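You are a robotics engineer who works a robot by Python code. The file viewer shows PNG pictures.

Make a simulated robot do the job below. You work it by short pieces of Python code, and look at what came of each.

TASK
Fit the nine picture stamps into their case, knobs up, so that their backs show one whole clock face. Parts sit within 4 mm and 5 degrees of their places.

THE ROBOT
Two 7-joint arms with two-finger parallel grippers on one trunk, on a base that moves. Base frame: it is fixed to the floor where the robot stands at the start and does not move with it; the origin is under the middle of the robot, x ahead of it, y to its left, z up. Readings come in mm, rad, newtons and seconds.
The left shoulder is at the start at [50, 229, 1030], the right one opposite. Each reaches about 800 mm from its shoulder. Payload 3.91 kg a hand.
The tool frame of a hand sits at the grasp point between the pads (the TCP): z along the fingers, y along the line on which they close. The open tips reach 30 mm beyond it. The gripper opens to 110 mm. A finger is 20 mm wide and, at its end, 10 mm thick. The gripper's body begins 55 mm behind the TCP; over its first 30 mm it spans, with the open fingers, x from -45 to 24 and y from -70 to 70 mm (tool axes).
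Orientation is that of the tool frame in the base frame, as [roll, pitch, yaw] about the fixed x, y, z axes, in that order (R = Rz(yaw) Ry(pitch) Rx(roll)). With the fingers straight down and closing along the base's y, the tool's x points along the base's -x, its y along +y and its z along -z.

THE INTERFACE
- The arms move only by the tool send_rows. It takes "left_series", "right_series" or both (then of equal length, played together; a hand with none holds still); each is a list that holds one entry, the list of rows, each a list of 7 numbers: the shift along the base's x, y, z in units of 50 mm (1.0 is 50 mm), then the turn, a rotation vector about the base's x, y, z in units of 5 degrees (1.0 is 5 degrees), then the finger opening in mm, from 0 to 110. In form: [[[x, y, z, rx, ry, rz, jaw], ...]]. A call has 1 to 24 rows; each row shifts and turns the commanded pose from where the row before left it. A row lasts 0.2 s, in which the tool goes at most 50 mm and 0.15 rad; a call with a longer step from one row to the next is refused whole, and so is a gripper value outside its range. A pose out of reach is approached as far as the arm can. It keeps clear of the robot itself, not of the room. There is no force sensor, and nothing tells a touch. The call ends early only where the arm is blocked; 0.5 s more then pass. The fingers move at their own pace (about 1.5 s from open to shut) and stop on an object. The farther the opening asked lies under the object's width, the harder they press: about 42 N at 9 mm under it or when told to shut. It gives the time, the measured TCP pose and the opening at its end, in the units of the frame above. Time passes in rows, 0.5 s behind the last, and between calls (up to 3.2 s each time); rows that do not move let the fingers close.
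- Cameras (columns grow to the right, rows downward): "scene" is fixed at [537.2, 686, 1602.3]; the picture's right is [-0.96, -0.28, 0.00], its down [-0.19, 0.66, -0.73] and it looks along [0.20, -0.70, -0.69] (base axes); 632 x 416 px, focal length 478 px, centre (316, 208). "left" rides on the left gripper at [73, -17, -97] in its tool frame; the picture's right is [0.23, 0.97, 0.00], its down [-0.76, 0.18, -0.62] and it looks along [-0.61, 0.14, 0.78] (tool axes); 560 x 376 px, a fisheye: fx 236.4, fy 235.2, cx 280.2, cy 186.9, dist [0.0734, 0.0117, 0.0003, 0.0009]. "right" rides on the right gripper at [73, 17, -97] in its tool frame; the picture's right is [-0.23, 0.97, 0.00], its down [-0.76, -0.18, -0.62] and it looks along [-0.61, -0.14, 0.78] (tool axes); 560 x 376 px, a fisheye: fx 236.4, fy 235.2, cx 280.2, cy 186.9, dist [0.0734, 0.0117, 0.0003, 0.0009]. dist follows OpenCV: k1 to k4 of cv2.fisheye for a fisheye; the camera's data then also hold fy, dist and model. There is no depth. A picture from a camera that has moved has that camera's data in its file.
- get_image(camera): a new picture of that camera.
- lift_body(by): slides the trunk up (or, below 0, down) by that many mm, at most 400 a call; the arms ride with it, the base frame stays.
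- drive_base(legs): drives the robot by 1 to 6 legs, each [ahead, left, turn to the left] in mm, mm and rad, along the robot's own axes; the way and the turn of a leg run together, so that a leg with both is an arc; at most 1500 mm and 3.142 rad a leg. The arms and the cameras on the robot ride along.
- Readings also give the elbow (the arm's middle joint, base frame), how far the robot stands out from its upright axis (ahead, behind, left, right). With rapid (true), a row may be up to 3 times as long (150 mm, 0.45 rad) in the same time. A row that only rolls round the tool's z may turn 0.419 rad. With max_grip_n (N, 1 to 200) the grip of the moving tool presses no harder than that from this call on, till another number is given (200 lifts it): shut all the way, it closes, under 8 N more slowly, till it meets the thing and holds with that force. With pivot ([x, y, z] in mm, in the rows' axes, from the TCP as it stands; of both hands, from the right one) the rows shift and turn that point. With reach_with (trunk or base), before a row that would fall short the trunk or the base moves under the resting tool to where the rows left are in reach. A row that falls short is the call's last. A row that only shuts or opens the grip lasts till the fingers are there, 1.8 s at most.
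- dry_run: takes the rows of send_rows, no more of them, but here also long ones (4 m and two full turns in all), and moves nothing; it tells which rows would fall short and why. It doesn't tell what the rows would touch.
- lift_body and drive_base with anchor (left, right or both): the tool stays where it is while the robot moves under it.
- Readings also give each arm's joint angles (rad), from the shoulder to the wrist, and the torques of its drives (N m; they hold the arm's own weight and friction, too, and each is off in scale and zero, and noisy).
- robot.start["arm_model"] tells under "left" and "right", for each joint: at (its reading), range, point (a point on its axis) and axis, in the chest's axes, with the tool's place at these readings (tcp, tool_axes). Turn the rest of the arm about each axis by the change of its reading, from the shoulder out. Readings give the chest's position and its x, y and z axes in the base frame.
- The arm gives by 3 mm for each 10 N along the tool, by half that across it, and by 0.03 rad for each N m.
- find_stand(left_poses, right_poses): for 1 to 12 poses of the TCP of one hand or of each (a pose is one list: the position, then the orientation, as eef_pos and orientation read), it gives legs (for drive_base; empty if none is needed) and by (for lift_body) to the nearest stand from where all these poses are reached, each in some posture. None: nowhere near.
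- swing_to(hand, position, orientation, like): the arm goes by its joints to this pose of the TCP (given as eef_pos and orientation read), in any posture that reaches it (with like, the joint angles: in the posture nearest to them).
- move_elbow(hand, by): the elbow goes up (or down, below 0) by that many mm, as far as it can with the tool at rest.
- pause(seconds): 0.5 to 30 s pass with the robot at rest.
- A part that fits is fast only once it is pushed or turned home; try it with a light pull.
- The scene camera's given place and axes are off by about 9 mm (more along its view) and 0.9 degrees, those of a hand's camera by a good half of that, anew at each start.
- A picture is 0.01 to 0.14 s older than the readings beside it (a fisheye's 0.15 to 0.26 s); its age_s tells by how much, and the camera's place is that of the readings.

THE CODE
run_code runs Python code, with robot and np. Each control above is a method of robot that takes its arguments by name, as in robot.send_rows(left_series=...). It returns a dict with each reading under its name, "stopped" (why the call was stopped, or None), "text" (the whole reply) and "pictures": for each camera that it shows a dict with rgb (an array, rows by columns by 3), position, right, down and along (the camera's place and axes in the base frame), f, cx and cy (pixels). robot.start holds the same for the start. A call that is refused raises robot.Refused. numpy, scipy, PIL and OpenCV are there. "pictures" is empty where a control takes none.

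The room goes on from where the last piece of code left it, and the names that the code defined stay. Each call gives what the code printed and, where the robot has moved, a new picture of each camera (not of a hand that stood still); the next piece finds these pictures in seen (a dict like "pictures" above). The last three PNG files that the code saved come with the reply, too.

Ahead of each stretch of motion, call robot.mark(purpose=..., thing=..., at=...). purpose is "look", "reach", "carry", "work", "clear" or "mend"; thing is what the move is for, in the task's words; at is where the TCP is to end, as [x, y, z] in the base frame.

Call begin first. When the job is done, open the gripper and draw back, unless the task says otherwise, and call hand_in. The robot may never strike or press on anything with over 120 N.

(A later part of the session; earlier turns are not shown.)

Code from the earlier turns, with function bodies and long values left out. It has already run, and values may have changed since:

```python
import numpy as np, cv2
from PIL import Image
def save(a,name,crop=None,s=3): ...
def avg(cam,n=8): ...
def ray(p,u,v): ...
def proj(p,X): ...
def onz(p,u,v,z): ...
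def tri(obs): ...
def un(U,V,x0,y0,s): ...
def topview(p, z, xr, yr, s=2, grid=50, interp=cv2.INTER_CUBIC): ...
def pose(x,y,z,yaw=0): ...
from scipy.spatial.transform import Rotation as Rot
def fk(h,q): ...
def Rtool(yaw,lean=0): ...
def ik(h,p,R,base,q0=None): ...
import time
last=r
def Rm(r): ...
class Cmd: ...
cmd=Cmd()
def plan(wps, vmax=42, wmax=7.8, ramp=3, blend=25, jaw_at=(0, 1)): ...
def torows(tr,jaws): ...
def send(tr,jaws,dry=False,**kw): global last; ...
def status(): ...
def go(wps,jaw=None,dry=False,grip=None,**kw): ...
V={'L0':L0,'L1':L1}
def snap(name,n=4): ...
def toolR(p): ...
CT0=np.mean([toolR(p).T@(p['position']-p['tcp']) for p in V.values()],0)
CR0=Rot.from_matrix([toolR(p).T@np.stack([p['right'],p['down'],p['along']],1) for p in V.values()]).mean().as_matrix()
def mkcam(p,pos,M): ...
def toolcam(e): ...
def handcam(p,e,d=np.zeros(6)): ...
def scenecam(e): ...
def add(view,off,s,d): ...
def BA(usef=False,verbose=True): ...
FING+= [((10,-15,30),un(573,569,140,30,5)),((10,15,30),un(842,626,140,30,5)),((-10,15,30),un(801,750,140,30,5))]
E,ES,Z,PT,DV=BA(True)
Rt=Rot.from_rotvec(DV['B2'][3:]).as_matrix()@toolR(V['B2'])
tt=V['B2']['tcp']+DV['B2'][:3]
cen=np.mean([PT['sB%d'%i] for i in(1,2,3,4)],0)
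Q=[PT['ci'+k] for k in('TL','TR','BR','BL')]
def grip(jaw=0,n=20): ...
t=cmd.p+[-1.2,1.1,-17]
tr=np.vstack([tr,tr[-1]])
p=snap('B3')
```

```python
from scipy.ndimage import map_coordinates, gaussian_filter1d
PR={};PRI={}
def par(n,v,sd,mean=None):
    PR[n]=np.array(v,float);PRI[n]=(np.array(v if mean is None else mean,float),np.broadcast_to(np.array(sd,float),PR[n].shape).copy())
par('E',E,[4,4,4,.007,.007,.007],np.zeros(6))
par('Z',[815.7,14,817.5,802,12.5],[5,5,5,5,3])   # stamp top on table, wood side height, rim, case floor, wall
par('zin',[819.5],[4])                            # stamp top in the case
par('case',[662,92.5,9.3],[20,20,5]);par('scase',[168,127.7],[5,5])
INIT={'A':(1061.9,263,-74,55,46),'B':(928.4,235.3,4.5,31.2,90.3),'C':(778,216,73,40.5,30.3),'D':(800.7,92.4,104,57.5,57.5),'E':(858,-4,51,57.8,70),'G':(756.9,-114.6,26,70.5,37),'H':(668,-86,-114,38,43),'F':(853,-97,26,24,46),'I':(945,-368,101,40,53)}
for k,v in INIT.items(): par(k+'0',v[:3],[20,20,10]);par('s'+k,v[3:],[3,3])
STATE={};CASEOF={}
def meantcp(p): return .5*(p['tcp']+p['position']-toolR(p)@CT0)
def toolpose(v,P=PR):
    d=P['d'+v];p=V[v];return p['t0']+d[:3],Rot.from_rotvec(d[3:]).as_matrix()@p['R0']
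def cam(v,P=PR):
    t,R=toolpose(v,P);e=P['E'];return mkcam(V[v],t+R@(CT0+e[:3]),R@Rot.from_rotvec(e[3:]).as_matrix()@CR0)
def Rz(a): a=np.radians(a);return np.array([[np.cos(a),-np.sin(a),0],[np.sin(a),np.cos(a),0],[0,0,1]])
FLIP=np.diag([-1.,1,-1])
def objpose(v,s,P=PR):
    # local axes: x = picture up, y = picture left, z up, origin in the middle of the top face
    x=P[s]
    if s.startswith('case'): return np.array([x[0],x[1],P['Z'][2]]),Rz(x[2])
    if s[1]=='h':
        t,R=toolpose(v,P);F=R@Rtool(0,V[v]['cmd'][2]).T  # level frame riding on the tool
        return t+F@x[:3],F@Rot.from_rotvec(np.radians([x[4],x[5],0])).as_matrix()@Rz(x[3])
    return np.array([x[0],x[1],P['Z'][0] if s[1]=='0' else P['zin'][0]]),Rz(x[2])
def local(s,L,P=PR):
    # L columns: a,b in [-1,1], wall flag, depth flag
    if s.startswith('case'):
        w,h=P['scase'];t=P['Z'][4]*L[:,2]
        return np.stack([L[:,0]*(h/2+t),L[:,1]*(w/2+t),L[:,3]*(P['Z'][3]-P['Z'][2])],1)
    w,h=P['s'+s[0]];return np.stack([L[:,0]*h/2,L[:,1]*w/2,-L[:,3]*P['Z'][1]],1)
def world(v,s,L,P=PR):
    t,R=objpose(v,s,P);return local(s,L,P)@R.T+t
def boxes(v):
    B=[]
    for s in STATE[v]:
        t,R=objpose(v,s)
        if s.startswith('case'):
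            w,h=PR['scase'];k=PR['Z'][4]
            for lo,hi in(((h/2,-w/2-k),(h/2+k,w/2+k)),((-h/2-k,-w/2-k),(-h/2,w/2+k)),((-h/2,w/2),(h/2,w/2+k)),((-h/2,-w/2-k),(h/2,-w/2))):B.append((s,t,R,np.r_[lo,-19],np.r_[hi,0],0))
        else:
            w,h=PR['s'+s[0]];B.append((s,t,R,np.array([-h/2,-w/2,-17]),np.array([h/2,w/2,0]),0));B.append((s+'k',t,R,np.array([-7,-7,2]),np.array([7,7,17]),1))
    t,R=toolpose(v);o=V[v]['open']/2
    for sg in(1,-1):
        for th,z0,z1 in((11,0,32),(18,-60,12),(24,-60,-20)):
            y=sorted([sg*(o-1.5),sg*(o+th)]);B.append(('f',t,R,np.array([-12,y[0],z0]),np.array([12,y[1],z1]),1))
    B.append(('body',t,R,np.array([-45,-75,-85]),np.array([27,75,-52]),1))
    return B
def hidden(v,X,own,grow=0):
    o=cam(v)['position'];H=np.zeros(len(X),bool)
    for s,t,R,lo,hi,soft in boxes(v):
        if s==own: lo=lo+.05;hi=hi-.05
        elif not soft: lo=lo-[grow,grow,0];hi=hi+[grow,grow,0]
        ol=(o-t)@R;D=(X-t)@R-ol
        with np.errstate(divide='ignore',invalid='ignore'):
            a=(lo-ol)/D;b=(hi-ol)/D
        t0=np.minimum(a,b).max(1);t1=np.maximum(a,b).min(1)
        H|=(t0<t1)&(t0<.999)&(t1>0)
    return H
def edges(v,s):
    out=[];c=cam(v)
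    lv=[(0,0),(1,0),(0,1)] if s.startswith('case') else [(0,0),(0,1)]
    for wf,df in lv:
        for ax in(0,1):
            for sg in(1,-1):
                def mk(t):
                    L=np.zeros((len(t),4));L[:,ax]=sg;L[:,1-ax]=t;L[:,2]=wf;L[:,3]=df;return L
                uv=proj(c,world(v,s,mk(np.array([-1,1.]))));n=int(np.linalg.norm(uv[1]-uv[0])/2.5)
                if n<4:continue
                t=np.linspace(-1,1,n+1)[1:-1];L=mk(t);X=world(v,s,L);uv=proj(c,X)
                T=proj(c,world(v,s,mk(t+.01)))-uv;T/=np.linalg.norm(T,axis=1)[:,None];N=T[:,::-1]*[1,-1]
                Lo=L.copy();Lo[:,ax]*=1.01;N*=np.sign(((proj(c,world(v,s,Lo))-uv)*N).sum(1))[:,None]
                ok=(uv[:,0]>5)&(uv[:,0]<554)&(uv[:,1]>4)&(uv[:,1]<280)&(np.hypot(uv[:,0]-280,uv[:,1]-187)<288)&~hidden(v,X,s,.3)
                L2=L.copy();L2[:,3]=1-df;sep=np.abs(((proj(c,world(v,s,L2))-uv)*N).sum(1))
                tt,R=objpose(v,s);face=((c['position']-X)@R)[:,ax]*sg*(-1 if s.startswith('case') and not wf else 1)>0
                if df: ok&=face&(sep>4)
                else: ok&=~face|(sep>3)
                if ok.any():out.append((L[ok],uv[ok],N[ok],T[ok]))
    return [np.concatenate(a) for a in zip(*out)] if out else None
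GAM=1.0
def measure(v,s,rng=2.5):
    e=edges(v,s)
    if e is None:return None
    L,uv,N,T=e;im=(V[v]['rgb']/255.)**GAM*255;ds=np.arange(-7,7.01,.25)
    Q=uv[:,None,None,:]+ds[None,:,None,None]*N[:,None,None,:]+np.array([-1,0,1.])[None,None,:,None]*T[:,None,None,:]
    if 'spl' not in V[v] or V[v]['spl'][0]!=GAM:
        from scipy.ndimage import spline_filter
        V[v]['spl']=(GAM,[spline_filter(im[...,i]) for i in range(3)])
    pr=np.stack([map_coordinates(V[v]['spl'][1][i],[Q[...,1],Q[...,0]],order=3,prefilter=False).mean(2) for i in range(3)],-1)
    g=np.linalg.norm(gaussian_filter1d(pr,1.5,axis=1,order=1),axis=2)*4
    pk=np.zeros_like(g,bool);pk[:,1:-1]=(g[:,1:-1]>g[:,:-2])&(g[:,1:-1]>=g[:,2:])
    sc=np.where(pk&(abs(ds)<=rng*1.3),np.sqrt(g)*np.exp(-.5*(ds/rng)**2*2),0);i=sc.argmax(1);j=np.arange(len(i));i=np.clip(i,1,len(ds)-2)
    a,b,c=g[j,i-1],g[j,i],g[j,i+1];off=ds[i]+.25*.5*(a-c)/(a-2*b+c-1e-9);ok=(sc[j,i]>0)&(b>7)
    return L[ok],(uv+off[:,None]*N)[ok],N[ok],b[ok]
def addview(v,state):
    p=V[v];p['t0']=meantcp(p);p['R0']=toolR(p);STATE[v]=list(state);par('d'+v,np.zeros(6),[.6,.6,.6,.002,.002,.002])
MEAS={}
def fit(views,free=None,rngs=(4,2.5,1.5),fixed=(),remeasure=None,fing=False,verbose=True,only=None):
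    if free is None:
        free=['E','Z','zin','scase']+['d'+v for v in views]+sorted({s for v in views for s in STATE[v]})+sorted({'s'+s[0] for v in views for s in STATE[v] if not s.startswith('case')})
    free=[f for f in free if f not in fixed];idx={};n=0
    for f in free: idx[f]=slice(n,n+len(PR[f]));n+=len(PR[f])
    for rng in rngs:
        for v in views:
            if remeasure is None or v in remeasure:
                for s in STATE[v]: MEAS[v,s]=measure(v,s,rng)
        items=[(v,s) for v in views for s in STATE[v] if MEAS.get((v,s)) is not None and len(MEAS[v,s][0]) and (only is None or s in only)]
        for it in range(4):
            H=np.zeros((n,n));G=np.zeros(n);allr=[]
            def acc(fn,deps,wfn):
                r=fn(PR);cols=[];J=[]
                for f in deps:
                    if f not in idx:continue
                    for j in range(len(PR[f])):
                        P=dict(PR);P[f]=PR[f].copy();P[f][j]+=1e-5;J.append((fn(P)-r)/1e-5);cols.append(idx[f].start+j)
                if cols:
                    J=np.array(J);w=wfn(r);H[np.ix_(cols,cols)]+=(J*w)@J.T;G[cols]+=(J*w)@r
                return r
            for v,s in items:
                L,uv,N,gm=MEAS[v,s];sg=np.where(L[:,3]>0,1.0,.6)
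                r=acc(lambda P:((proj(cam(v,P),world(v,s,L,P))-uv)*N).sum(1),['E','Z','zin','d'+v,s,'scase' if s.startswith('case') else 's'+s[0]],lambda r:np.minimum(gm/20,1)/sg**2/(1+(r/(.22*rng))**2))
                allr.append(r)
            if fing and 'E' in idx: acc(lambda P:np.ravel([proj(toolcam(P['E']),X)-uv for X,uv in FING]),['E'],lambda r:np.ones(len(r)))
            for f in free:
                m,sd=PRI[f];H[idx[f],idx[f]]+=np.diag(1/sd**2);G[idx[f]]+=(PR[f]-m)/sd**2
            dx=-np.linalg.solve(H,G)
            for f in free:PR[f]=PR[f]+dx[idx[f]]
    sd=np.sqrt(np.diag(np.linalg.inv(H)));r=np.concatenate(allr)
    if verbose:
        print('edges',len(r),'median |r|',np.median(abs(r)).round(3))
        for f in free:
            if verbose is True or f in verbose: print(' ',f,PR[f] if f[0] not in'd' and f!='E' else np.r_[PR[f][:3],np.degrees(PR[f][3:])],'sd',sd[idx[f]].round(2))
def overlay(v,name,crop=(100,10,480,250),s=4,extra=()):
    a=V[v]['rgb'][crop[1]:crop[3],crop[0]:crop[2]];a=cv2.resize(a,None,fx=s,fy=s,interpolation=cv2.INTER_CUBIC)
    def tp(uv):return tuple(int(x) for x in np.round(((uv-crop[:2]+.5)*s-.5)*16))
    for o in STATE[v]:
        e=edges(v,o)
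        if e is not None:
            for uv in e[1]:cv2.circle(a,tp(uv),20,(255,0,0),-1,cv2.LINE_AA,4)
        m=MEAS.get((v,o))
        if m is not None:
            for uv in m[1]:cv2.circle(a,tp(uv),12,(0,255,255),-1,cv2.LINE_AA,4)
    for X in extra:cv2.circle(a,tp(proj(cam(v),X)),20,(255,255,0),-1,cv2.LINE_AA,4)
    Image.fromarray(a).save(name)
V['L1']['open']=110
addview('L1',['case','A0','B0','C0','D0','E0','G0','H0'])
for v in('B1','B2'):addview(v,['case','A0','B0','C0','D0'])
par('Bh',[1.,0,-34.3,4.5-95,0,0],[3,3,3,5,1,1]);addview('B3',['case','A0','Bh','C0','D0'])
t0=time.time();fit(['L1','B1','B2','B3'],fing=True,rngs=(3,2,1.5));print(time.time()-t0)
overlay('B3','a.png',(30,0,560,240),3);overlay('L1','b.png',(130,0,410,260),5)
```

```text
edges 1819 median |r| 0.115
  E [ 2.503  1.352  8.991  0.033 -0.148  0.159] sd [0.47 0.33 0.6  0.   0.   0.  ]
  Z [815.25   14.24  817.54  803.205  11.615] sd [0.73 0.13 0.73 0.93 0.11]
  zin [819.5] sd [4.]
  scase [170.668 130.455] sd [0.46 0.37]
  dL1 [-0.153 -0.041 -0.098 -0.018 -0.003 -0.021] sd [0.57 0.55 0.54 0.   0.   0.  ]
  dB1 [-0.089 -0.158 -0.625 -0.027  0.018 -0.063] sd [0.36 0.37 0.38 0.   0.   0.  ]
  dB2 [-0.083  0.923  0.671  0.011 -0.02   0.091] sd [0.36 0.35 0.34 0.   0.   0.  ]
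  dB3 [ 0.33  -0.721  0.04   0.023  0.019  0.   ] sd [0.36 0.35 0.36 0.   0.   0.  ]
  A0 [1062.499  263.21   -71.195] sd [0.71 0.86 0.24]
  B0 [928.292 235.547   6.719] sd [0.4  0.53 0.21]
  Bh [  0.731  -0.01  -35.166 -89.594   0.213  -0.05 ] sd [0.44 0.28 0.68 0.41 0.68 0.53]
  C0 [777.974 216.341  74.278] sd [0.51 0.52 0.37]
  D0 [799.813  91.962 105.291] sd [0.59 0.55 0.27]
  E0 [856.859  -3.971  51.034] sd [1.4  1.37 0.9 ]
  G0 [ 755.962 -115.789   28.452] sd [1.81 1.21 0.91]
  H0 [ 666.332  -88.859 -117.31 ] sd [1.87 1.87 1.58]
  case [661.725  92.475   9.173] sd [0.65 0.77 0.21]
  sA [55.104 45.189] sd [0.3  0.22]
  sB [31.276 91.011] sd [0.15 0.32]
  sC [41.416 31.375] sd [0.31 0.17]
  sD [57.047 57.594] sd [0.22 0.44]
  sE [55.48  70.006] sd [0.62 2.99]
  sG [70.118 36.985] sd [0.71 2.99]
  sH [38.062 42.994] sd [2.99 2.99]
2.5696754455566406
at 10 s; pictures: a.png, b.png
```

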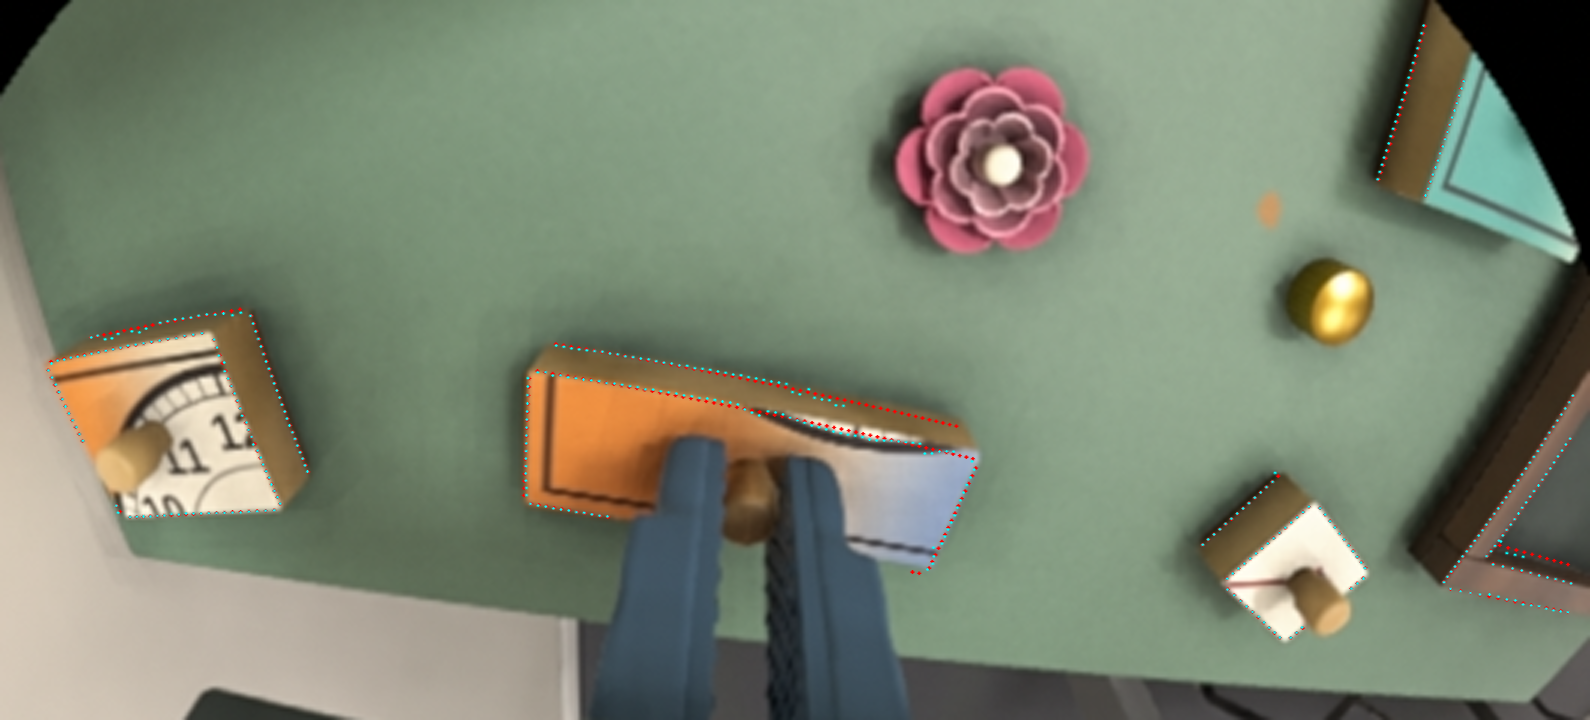

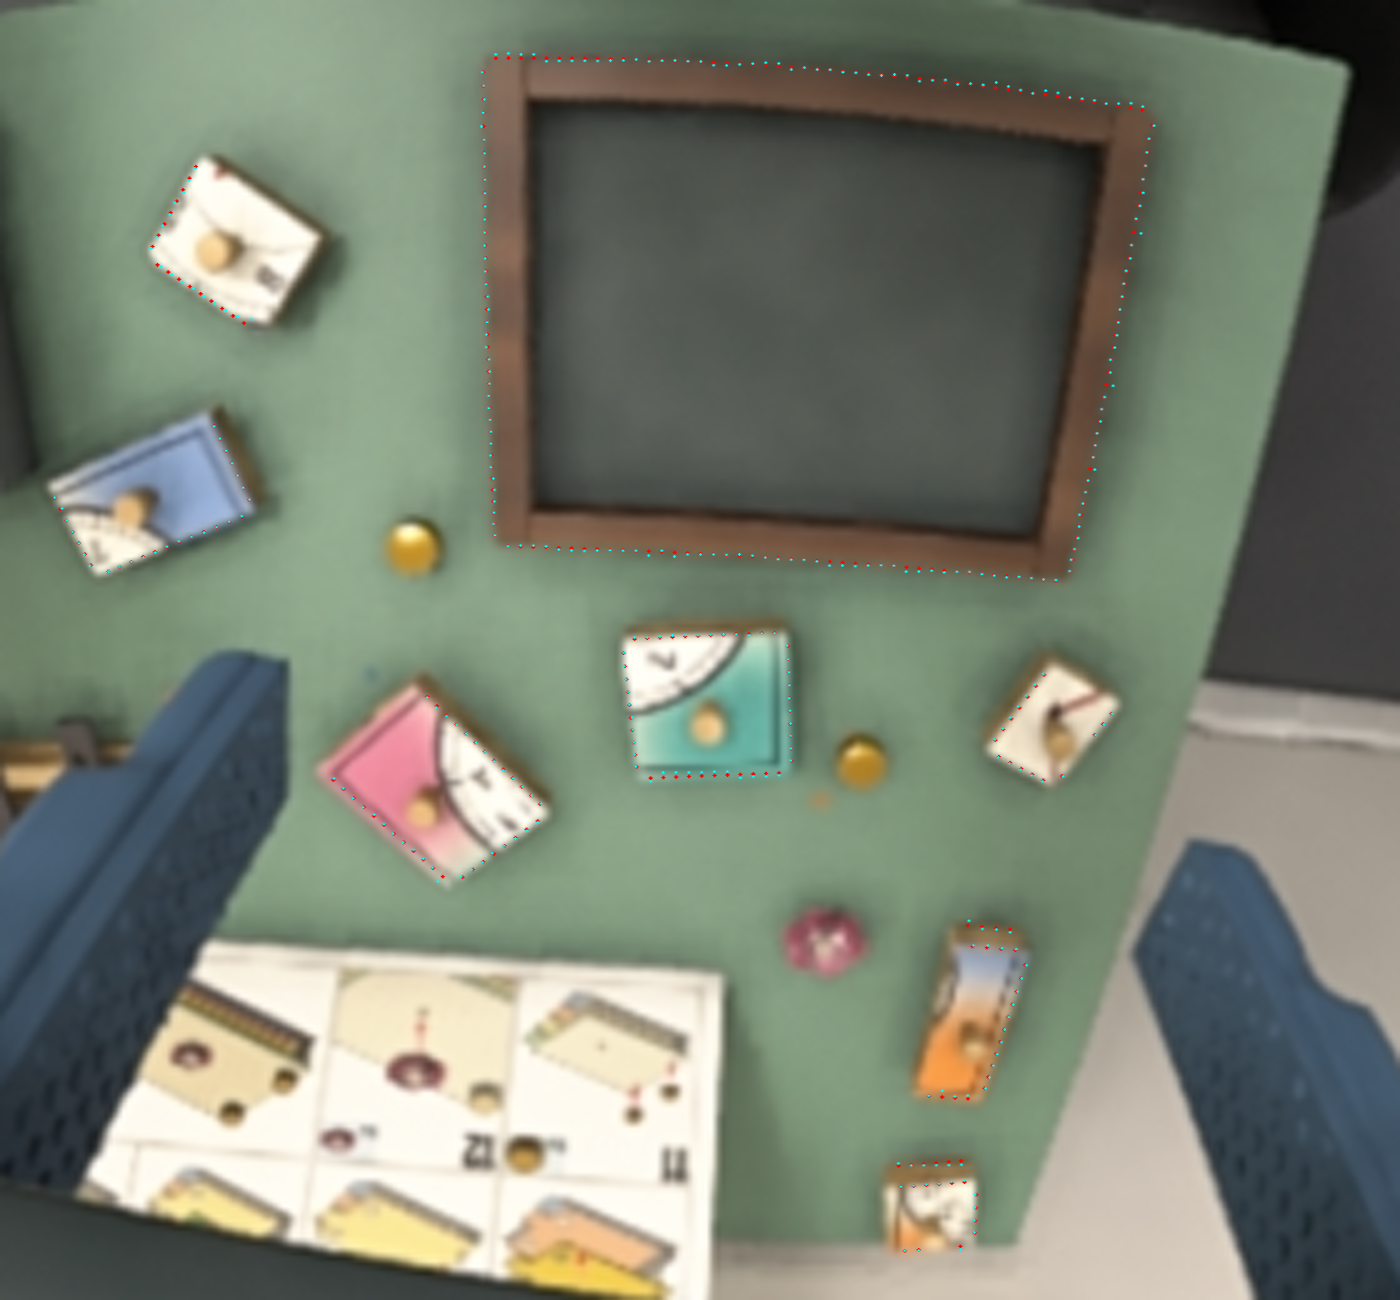

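```python
def casept(u,w,c=None):
    # u: from the left wall to the right, w: from the top wall down
    c=PR['case'] if c is None else c;W,Hh=PR['scase'];return np.r_[c[:2],0]+Rz(c[2])@[Hh/2-w,W/2-u,0]
def incase(s,v=None,c='case'):
    t,R=objpose(v,s);W,Hh=PR['scase'];q=Rz(PR[c][2]).T@(t-np.r_[PR[c][:2],0]);a=(np.degrees(np.arctan2(R[1,0],R[0,0]))-PR[c][2]+180)%360-180
    return np.array([W/2-q[1],Hh/2-q[0],a,t[2]])
def tcp_for(k,u,w,z,near,da=0):
    h=PR[k+'h'];yaw=PR['case'][2]+da-h[3];yaw=near+(yaw-near+180)%360-180
    p=casept(u,w)-Rz(yaw)@[h[0],h[1],0];p[2]=z;return p,yaw
fit(['B3'],free=['Bh'],rngs=(5,3,2,1.5))
t,yaw=tcp_for('B',31.3/2+1.5,91/2+1.5,876,95);print(t,yaw)
w=[(cmd.p+[0,0,58],95,0),(np.r_[t[:2],908],yaw,0),(t,yaw,0)]
go(w,dry=True,blend=30)
robot.mark(purpose="carry",thing="long orange-blue picture stamp",at=list(t))
go(w,blend=30,vmax=38)
p=snap('B4');addview('B4',['case','Bh','C0','D0'])
save(p['rgb'],'a.png',(100,0,480,250),4)
```

```text
edges 459 median |r| 0.109
  Bh [ -0.049   0.066 -35.226 -88.227   0.113  -0.164] sd [0.13 0.16 0.22 0.29 0.55 0.35]
[668.909 162.75  876.   ] 97.39999249803463
11 rows every row is in reach
t 12.9 tcp [669.5, 161.6, 875.6] err [ 0.591 -1.15  -0.4  ] rot err [ 0.125 -0.076  0.094] open 10.4 
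 q [2.009, 1.189, -1.899, 2.398, -1.403, 1.51, -0.257] elbow [538.9, 432.6, 1077.9] chest [362.4, -75.4, 1031.2]
at 13 s; pictures: scene, left, a.png
```

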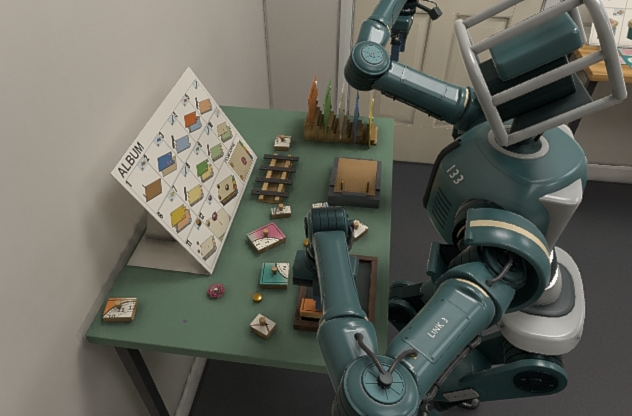

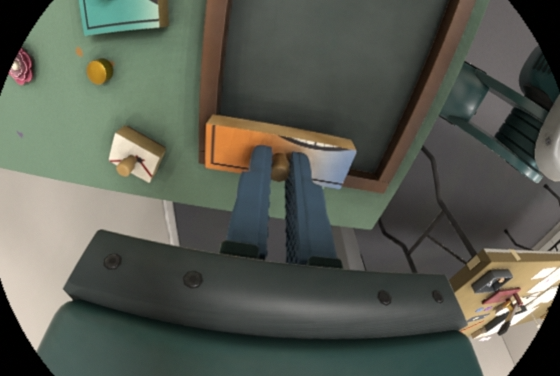

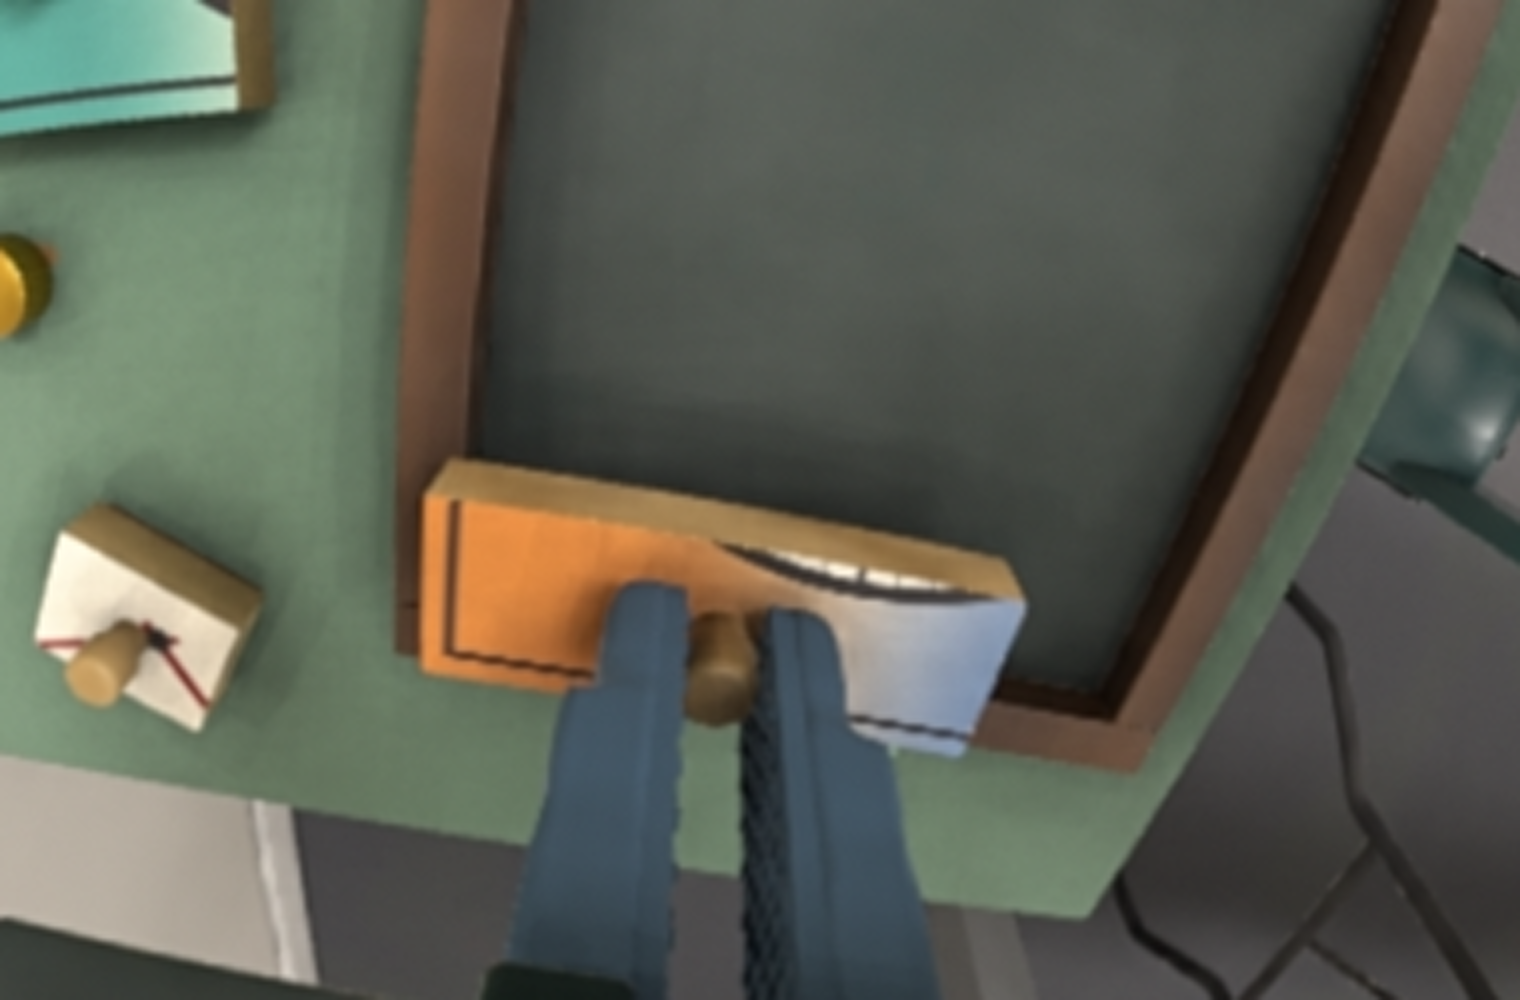

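```python
fit(['B4'],free=['dB4','Bh'],rngs=(5,3),verbose=False)
fit(['L1','B1','B2','B3','B4'],fing=True,rngs=(4,3,2,1.5))
print('held in case',incase('Bh','B4'))
overlay('B4','a.png',(70,0,490,230),4)
```

```text
edges 2529 median |r| 0.109
  E [ 2.651  1.221  8.736  0.    -0.132  0.191] sd [0.41 0.3  0.57 0.   0.   0.  ]
  Z [815.267  14.127 817.241 802.472  11.543] sd [0.65 0.12 0.66 0.72 0.06]
  zin [819.5] sd [4.]
  scase [171.089 130.912] sd [0.41 0.28]
  dL1 [-0.57  -0.248  0.047 -0.026  0.018 -0.035] sd [0.52 0.51 0.51 0.   0.   0.  ]
  dB1 [-0.148 -0.085 -0.724 -0.043 -0.005 -0.062] sd [0.35 0.37 0.35 0.   0.   0.  ]
  dB2 [-0.203  0.943  0.516  0.01  -0.07   0.091] sd [0.34 0.35 0.31 0.   0.   0.  ]
  dB3 [ 0.205 -0.717 -0.132  0.033 -0.033  0.   ] sd [0.35 0.35 0.31 0.   0.   0.  ]
  dB4 [0.724 0.11  0.297 0.014 0.125 0.006] sd [0.42 0.48 0.36 0.   0.   0.  ]
  A0 [1062.619  263.053  -71.22 ] sd [0.63 0.73 0.2 ]
  B0 [928.325 235.412   6.719] sd [0.39 0.51 0.16]
  Bh [ -0.314   0.022 -34.925 -88.324  -0.051   0.097] sd [0.38 0.23 0.61 0.26 0.44 0.3 ]
  C0 [777.96  216.312  74.145] sd [0.4  0.44 0.31]
  D0 [799.658  91.82  105.118] sd [0.42 0.48 0.2 ]
  E0 [854.72   -3.089  51.071] sd [1.23 1.35 0.87]
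  G0 [ 755.148 -116.161   28.402] sd [1.59 1.08 0.9 ]
  H0 [ 665.487  -89.154 -117.502] sd [1.71 1.73 1.53]
  case [660.9    92.268   9.068] sd [0.48 0.55 0.14]
  sA [55.164 45.207] sd [0.25 0.18]
  sB [31.272 91.084] sd [0.12 0.25]
  sC [41.41  31.392] sd [0.3  0.14]
  sD [57.057 57.683] sd [0.16 0.43]
  sE [51.75  69.985] sd [0.6  2.99]
  sG [70.133 36.975] sd [0.7  2.99]
  sH [37.995 43.042] sd [2.99 2.99]
held in case [ 18.564  45.204   0.107 841.163]
at 13 s; pictures: a.png
```

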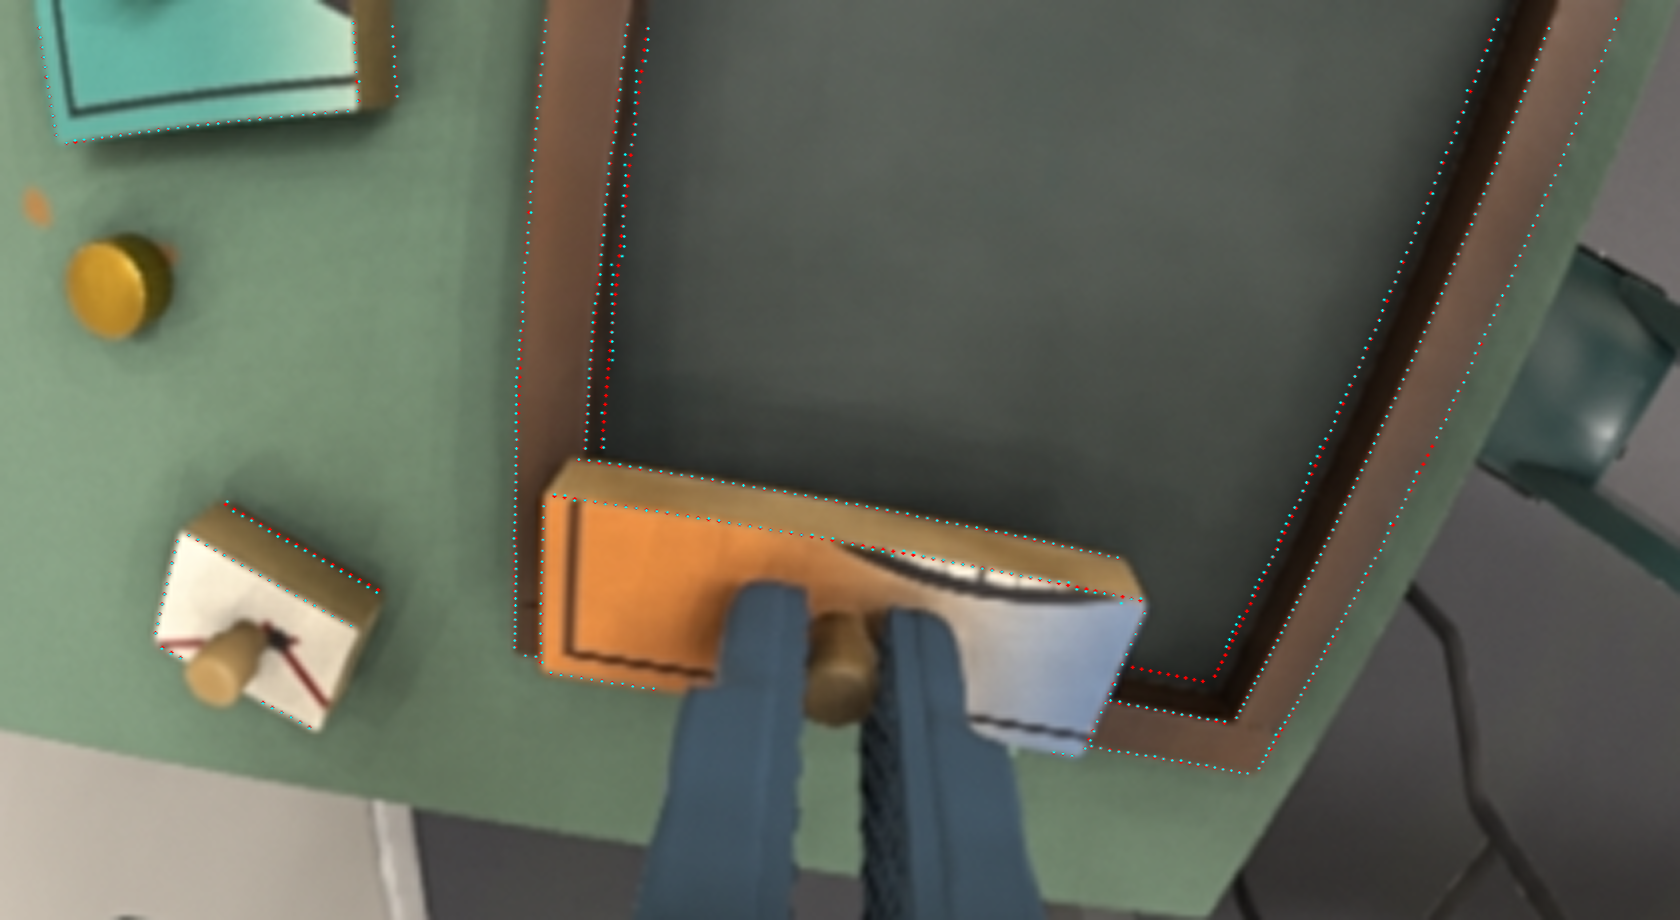

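```python
PR['Z'][3]=806.5
fit(['L1','B1','B2','B3','B4'],fing=True,rngs=(2.5,2,1.5),verbose=['E','Z','scase','case','Bh','sB','dB4'])
print('held in case',incase('Bh','B4'))
overlay('B4','a.png',(70,0,490,230),4)
def report(v,s):
    L,uv,N,g=MEAS[v,s];r=((uv-proj(cam(v),world(v,s,L)))*N).sum(1)
    key=[(('top' if l[0]==1 else 'bot' if l[0]==-1 else 'left' if l[1]==1 else 'right'),int(l[2]),int(l[3])) for l in L]
    print(v,s,'; '.join('%s%d%d n%d %.2f'%(*k,sum(x==k for x in key),np.median(r[[x==k for x in key]])) for k in sorted(set(key))))
for v in STATE:
    for s in STATE[v]:
        if MEAS[v,s] is not None and s[0] in 'cB':report(v,s)
```

```text
edges 2492 median |r| 0.103
  E [ 2.598  1.222  8.785 -0.001 -0.122  0.189] sd [0.41 0.3  0.57 0.   0.   0.  ]
  Z [815.184  14.132 817.152 806.909  11.544] sd [0.65 0.12 0.66 0.69 0.06]
  scase [171.103 130.936] sd [0.41 0.28]
  dB4 [ 0.686  0.096  0.292  0.016  0.119 -0.   ] sd [0.42 0.48 0.36 0.   0.   0.  ]
  Bh [ -0.279   0.03  -34.994 -88.323  -0.052   0.098] sd [0.38 0.23 0.62 0.26 0.44 0.3 ]
  case [660.846  92.292   9.066] sd [0.48 0.55 0.14]
  sB [31.27  91.091] sd [0.12 0.25]
held in case [ 18.576  45.211   0.104 841.089]
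L1 case bot10 n52 -0.08; left10 n37 0.10; right10 n38 0.00; top10 n44 0.15
L1 B0 bot00 n4 0.42; bot01 n4 -0.27; left00 n11 0.14; top00 n4 -0.37
B1 case bot00 n19 -0.08; bot01 n23 -0.00; bot10 n16 0.16; left10 n27 0.06; top00 n48 0.01; top10 n54 -0.04
B1 B0 bot00 n11 0.08; left00 n36 0.00; right00 n39 0.05; right01 n35 -0.19; top00 n11 0.06
B2 case left00 n16 -0.02; left01 n2 0.42; left10 n21 0.35; top00 n33 0.01; top10 n43 0.01
B2 B0 bot00 n13 -0.07; left00 n9 0.03; right00 n54 0.02; right01 n50 -0.07; top00 n15 -0.03
B3 case left00 n10 -0.02; left01 n10 0.12; left10 n15 0.19; top00 n22 -0.02; top10 n34 -0.01
B3 Bh bot00 n15 -0.06; left00 n14 -0.01; right00 n59 -0.02; right01 n55 -0.18; top00 n16 -0.01
B4 case bot00 n78 0.04; bot01 n75 -0.02; bot10 n83 -0.12; left00 n14 -0.14; left01 n9 0.17; left10 n21 -0.04; top00 n44 -0.07; top10 n70 0.09
B4 Bh bot00 n15 0.01; left00 n14 0.02; right00 n60 0.01; right01 n55 0.10; top00 n16 0.04
at 13 s; pictures: a.png
```

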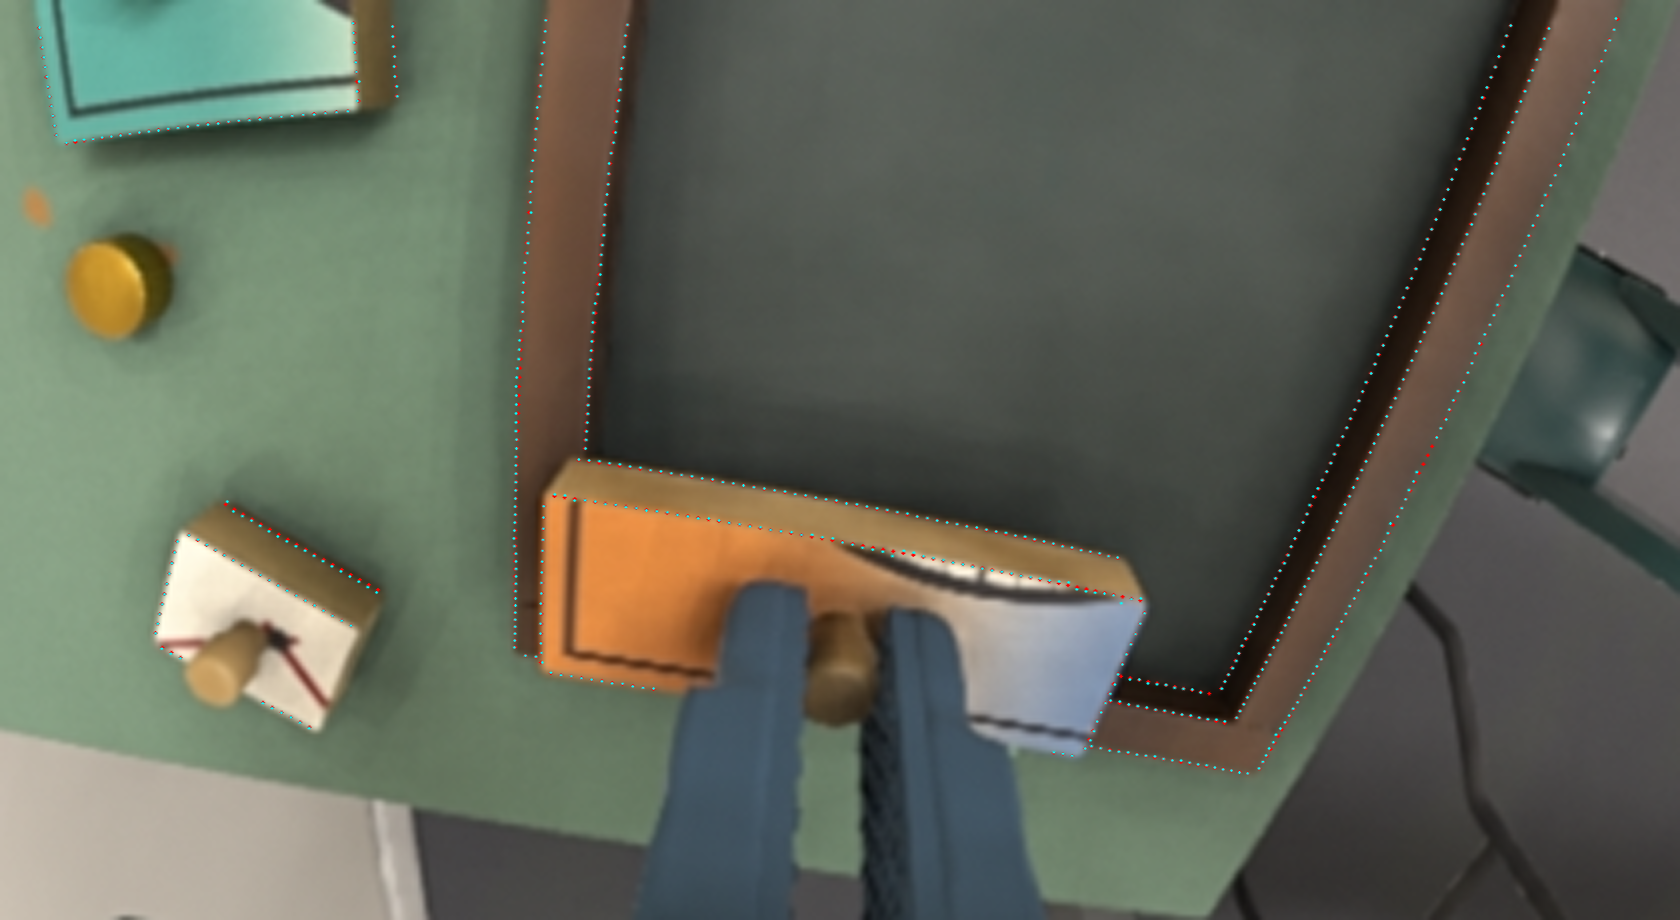

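```python
def duw(du,dw,dz=0): return Rz(PR['case'][2])@[-dw,-du,dz]
def rows_to(pts,jaws=None,**kw):
    tr=np.array([np.r_[p,y,cmd.lean] for p,y in pts]);send(tr,jaws or [cmd.jaw]*len(tr),**kw)
p0=cmd.p.copy();y=cmd.yaw-.1;d=duw(-1.6,1.85)
robot.mark(purpose="carry",thing="long orange-blue picture stamp",at=list(p0+d+[0,0,-14]))
rows_to([(p0+d+[0,0,-2],y),(p0+d+[0,0,-6],y),(p0+d+[0,0,-10],y),(p0+d+[0,0,-14],y)])
p=snap('B5');addview('B5',['case','Bh','C0','D0'])
fit(['B5'],free=['dB5'],rngs=(4,3,2,1.5))
print('held in case',incase('Bh','B5'));report('B5','Bh');report('B5','case')
overlay('B5','a.png',(70,0,490,230),4)
```

```text
t 13.9 tcp [667.9, 164.6, 862.6] err [1.07  0.561 0.6  ] rot err [ 0.118 -0.019  0.079] open 10.4 
 q [1.976, 1.197, -1.918, 2.409, -1.45, 1.487, -0.255] elbow [539.1, 433.5, 1075.4] chest [362.4, -75.4, 1031.2]
edges 749 median |r| 0.116
  dB5 [ 1.165 -0.924  1.581  0.014  0.019  0.085] sd [0.07 0.09 0.06 0.   0.   0.  ]
held in case [ 17.393  46.313   0.075 828.786]
B5 Bh bot00 n15 0.10; left00 n14 0.04; right00 n60 -0.02; right01 n55 0.05; top00 n16 0.07
B5 case bot00 n83 0.06; bot01 n79 -0.04; bot10 n88 -0.11; left00 n17 -0.18; left01 n11 0.21; left10 n39 -0.06; top00 n46 0.04; top01 n24 -0.50; top10 n74 0.09
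at 14 s; pictures: scene, left, a.png
```

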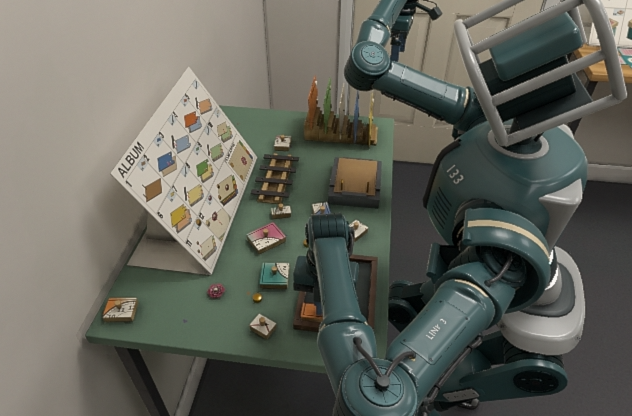

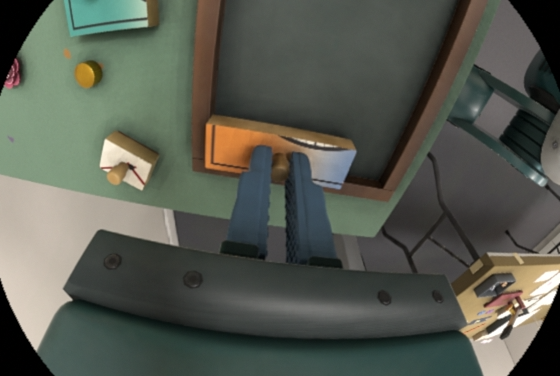

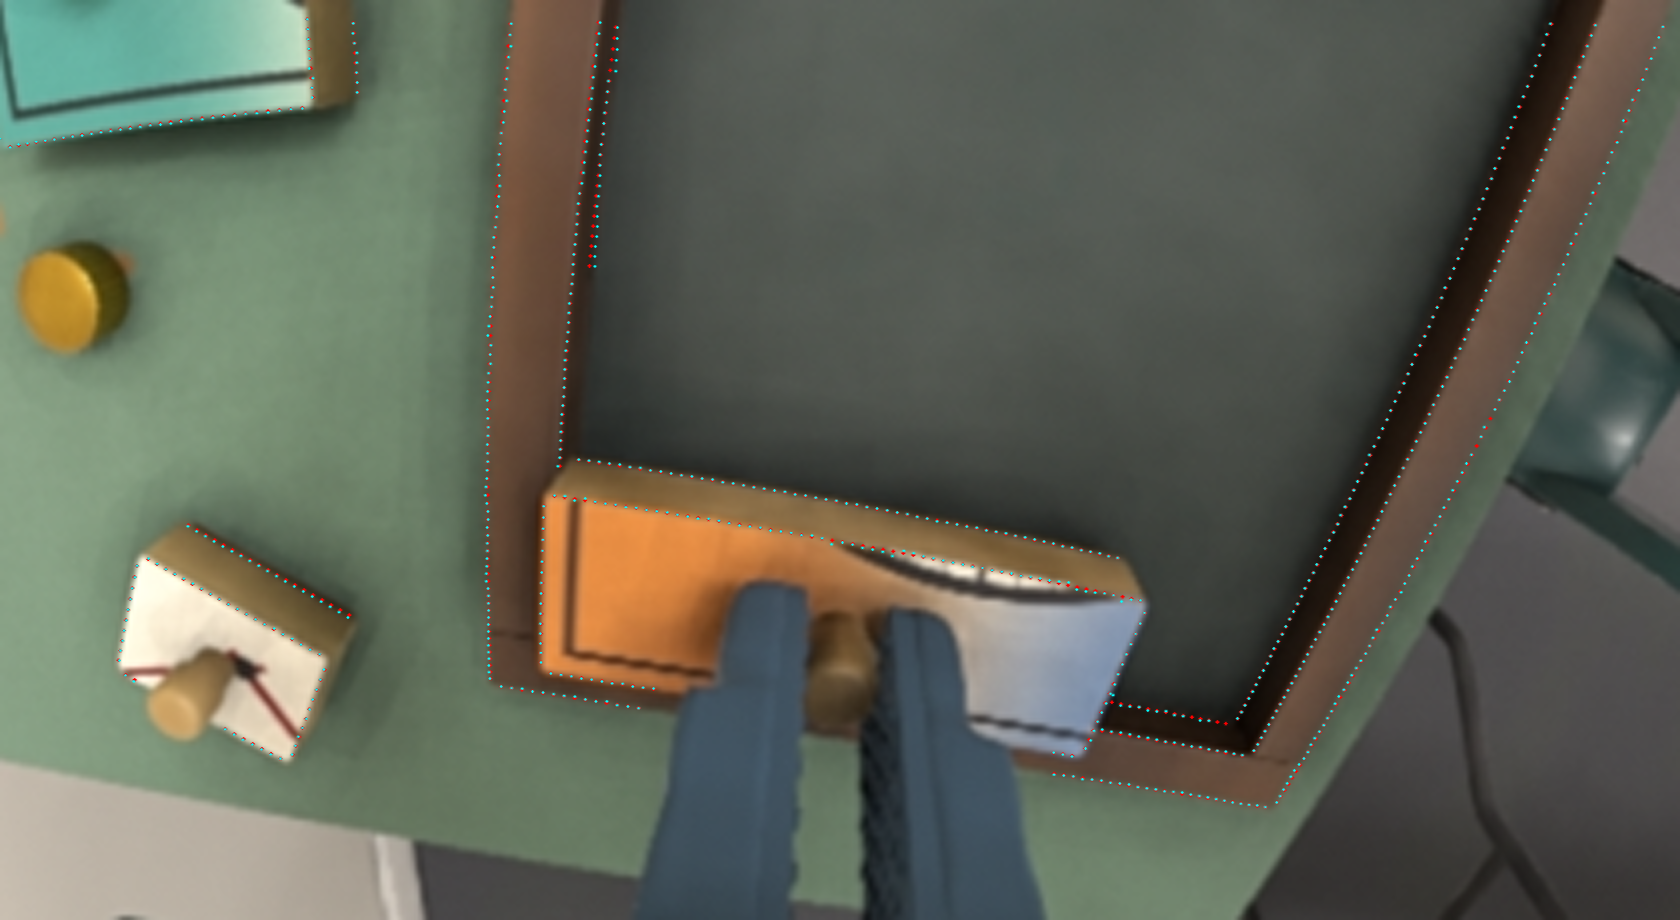

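```python
p=snap('B5b');addview('B5b',['case','Bh','C0','D0'])
fit(['B5b'],free=['dB5b'],rngs=(4,3,2,1.5))
print('held in case',incase('Bh','B5b'),p['position'],V['B5']['position'])
print(robot.get_image(camera='left').keys())
```

```text
edges 740 median |r| 0.115
  dB5b [ 1.163 -0.921  1.584  0.015  0.019  0.086] sd [0.07 0.09 0.06 0.   0.   0.  ]
held in case [ 17.39   46.313   0.075 828.789] [694.   93.5 958.8] [694.   93.5 958.8]
dict_keys(['stopped', 'text', 'taken', 'pictures'])
at 14 s; pictures: none, as the robot has not moved
```

```python
p0=cmd.p.copy();y=cmd.yaw;d=duw(-1.5,-0.3)
robot.mark(purpose="carry",thing="long orange-blue picture stamp",at=list(p0+d+[0,0,-5.2]))
rows_to([(p0+d*.7+[0,0,-2],y),(p0+d+[0,0,-4],y),(p0+d+[0,0,-5.2],y)])
p=snap('B6');addview('B6',['case','Bh','C0','D0'])
fit(['B6'],free=['dB6'],rngs=(4,3,2,1.5))
print('held in case',incase('Bh','B6'));report('B6','Bh');report('B6','case')
for v in ['B1','B2','B3','B4','B5','B6']:print(v,toolpose(v)[0]-V[v]['cmd'][0])
c=handcam(V['L0'],PR['E'])
for U,V_ in [(890,541),(1200,560)]: print('baseboard',onz(c,*un(U,V_,0,0,3),0).round())
print('table back corner',PT['tBL'])
```

```text
t 14.7 tcp [668.3, 165.2, 859.1] err [ 1.41  -0.367  2.3  ] rot err [ 0.125 -0.076  0.079] open 10.4 
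 q [1.967, 1.203, -1.922, 2.412, -1.464, 1.482, -0.257] elbow [534.9, 435.1, 1073.2] chest [362.1, -75.5, 1031.4]
edges 758 median |r| 0.118
  dB6 [ 0.173 -0.548  0.274 -0.035  0.026  0.061] sd [0.06 0.08 0.06 0.   0.   0.  ]
held in case [ 16.243  46.497   0.051 824.37 ]
B6 Bh bot00 n15 0.08; left00 n14 0.03; right00 n59 -0.05; right01 n55 0.02; top00 n16 0.10
B6 case bot00 n85 0.08; bot01 n80 -0.06; bot10 n87 -0.13; left00 n19 -0.18; left01 n14 0.20; left10 n42 -0.03; top00 n47 0.06; top01 n23 -0.93; top10 n75 0.04
B1 [-0.041 -0.413  1.321]
B2 [ 1.605 -1.272 -0.092]
B3 [-0.211 -0.983  0.206]
B4 [ 1.407 -0.933  0.083]
B5 [ 2.185 -1.221  1.78 ]
B6 [ 1.732 -1.617  2.565]
baseboard [1093.  436.    0.]
baseboard [ 979. 1151.    0.]
table back corner [1100.708  328.247  798.222]
at 15 s; pictures: scene
```

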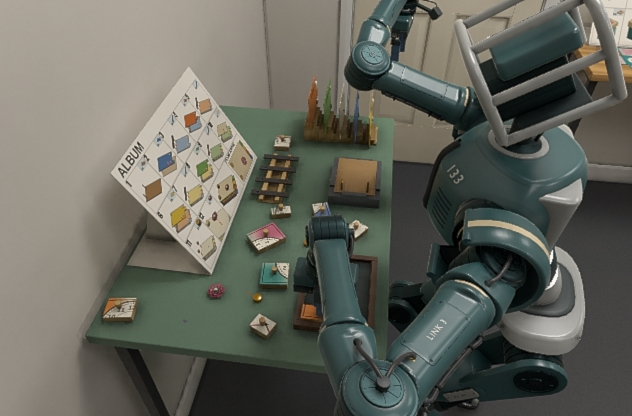

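```python
p0=cmd.p.copy();y=cmd.yaw;d=duw(-0.2,-0.9,-0.5)
robot.mark(purpose="carry",thing="long orange-blue picture stamp",at=list(p0+d))
rows_to([(p0+d,y),(p0+d,y)],[0,24])
p=snap('B7')
t,R=objpose('B6','Bh');par('B1',[t[0]+.5,t[1],np.degrees(np.arctan2(R[1,0],R[0,0]))],[3,3,3]);PR['zin'][0]=824
addview('B7',['case','B1','C0','D0'])
fit(['B7'],free=['dB7','B1','zin'],rngs=(4,3,2,1.5))
print('in case',incase('B1','B7'));report('B7','B1');report('B7','case')
overlay('B7','a.png',(70,0,490,230),4)
```

```text
t 15.4 tcp [668.4, 165.0, 856.5] err [ 0.653 -0.906  0.2  ] rot err [ 0.012 -0.091  0.079] open 23.4 
 q [1.962, 1.201, -1.925, 2.407, -1.471, 1.477, -0.26] elbow [537.7, 435.8, 1073.3] chest [362.3, -75.5, 1031.1]
edges 771 median |r| 0.129
  dB7 [ 0.941 -0.509  0.064  0.053  0.03   0.069] sd [0.06 0.08 0.05 0.   0.   0.  ]
  B1 [668.915 163.656   9.196] sd [0.09 0.12 0.11]
  zin [824.387] sd [0.2]
in case [ 16.352  46.254   0.129 824.387]
B7 B1 bot00 n15 -0.04; left00 n6 -0.00; right00 n61 -0.01; right01 n56 0.04; top00 n16 0.03
B7 case bot00 n86 0.08; bot01 n81 -0.05; bot10 n86 -0.15; left00 n19 -0.23; left01 n14 0.14; left10 n42 -0.04; top00 n47 -0.09; top01 n37 -0.52; top10 n76 0.13
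at 15 s; pictures: scene, left, a.png
```

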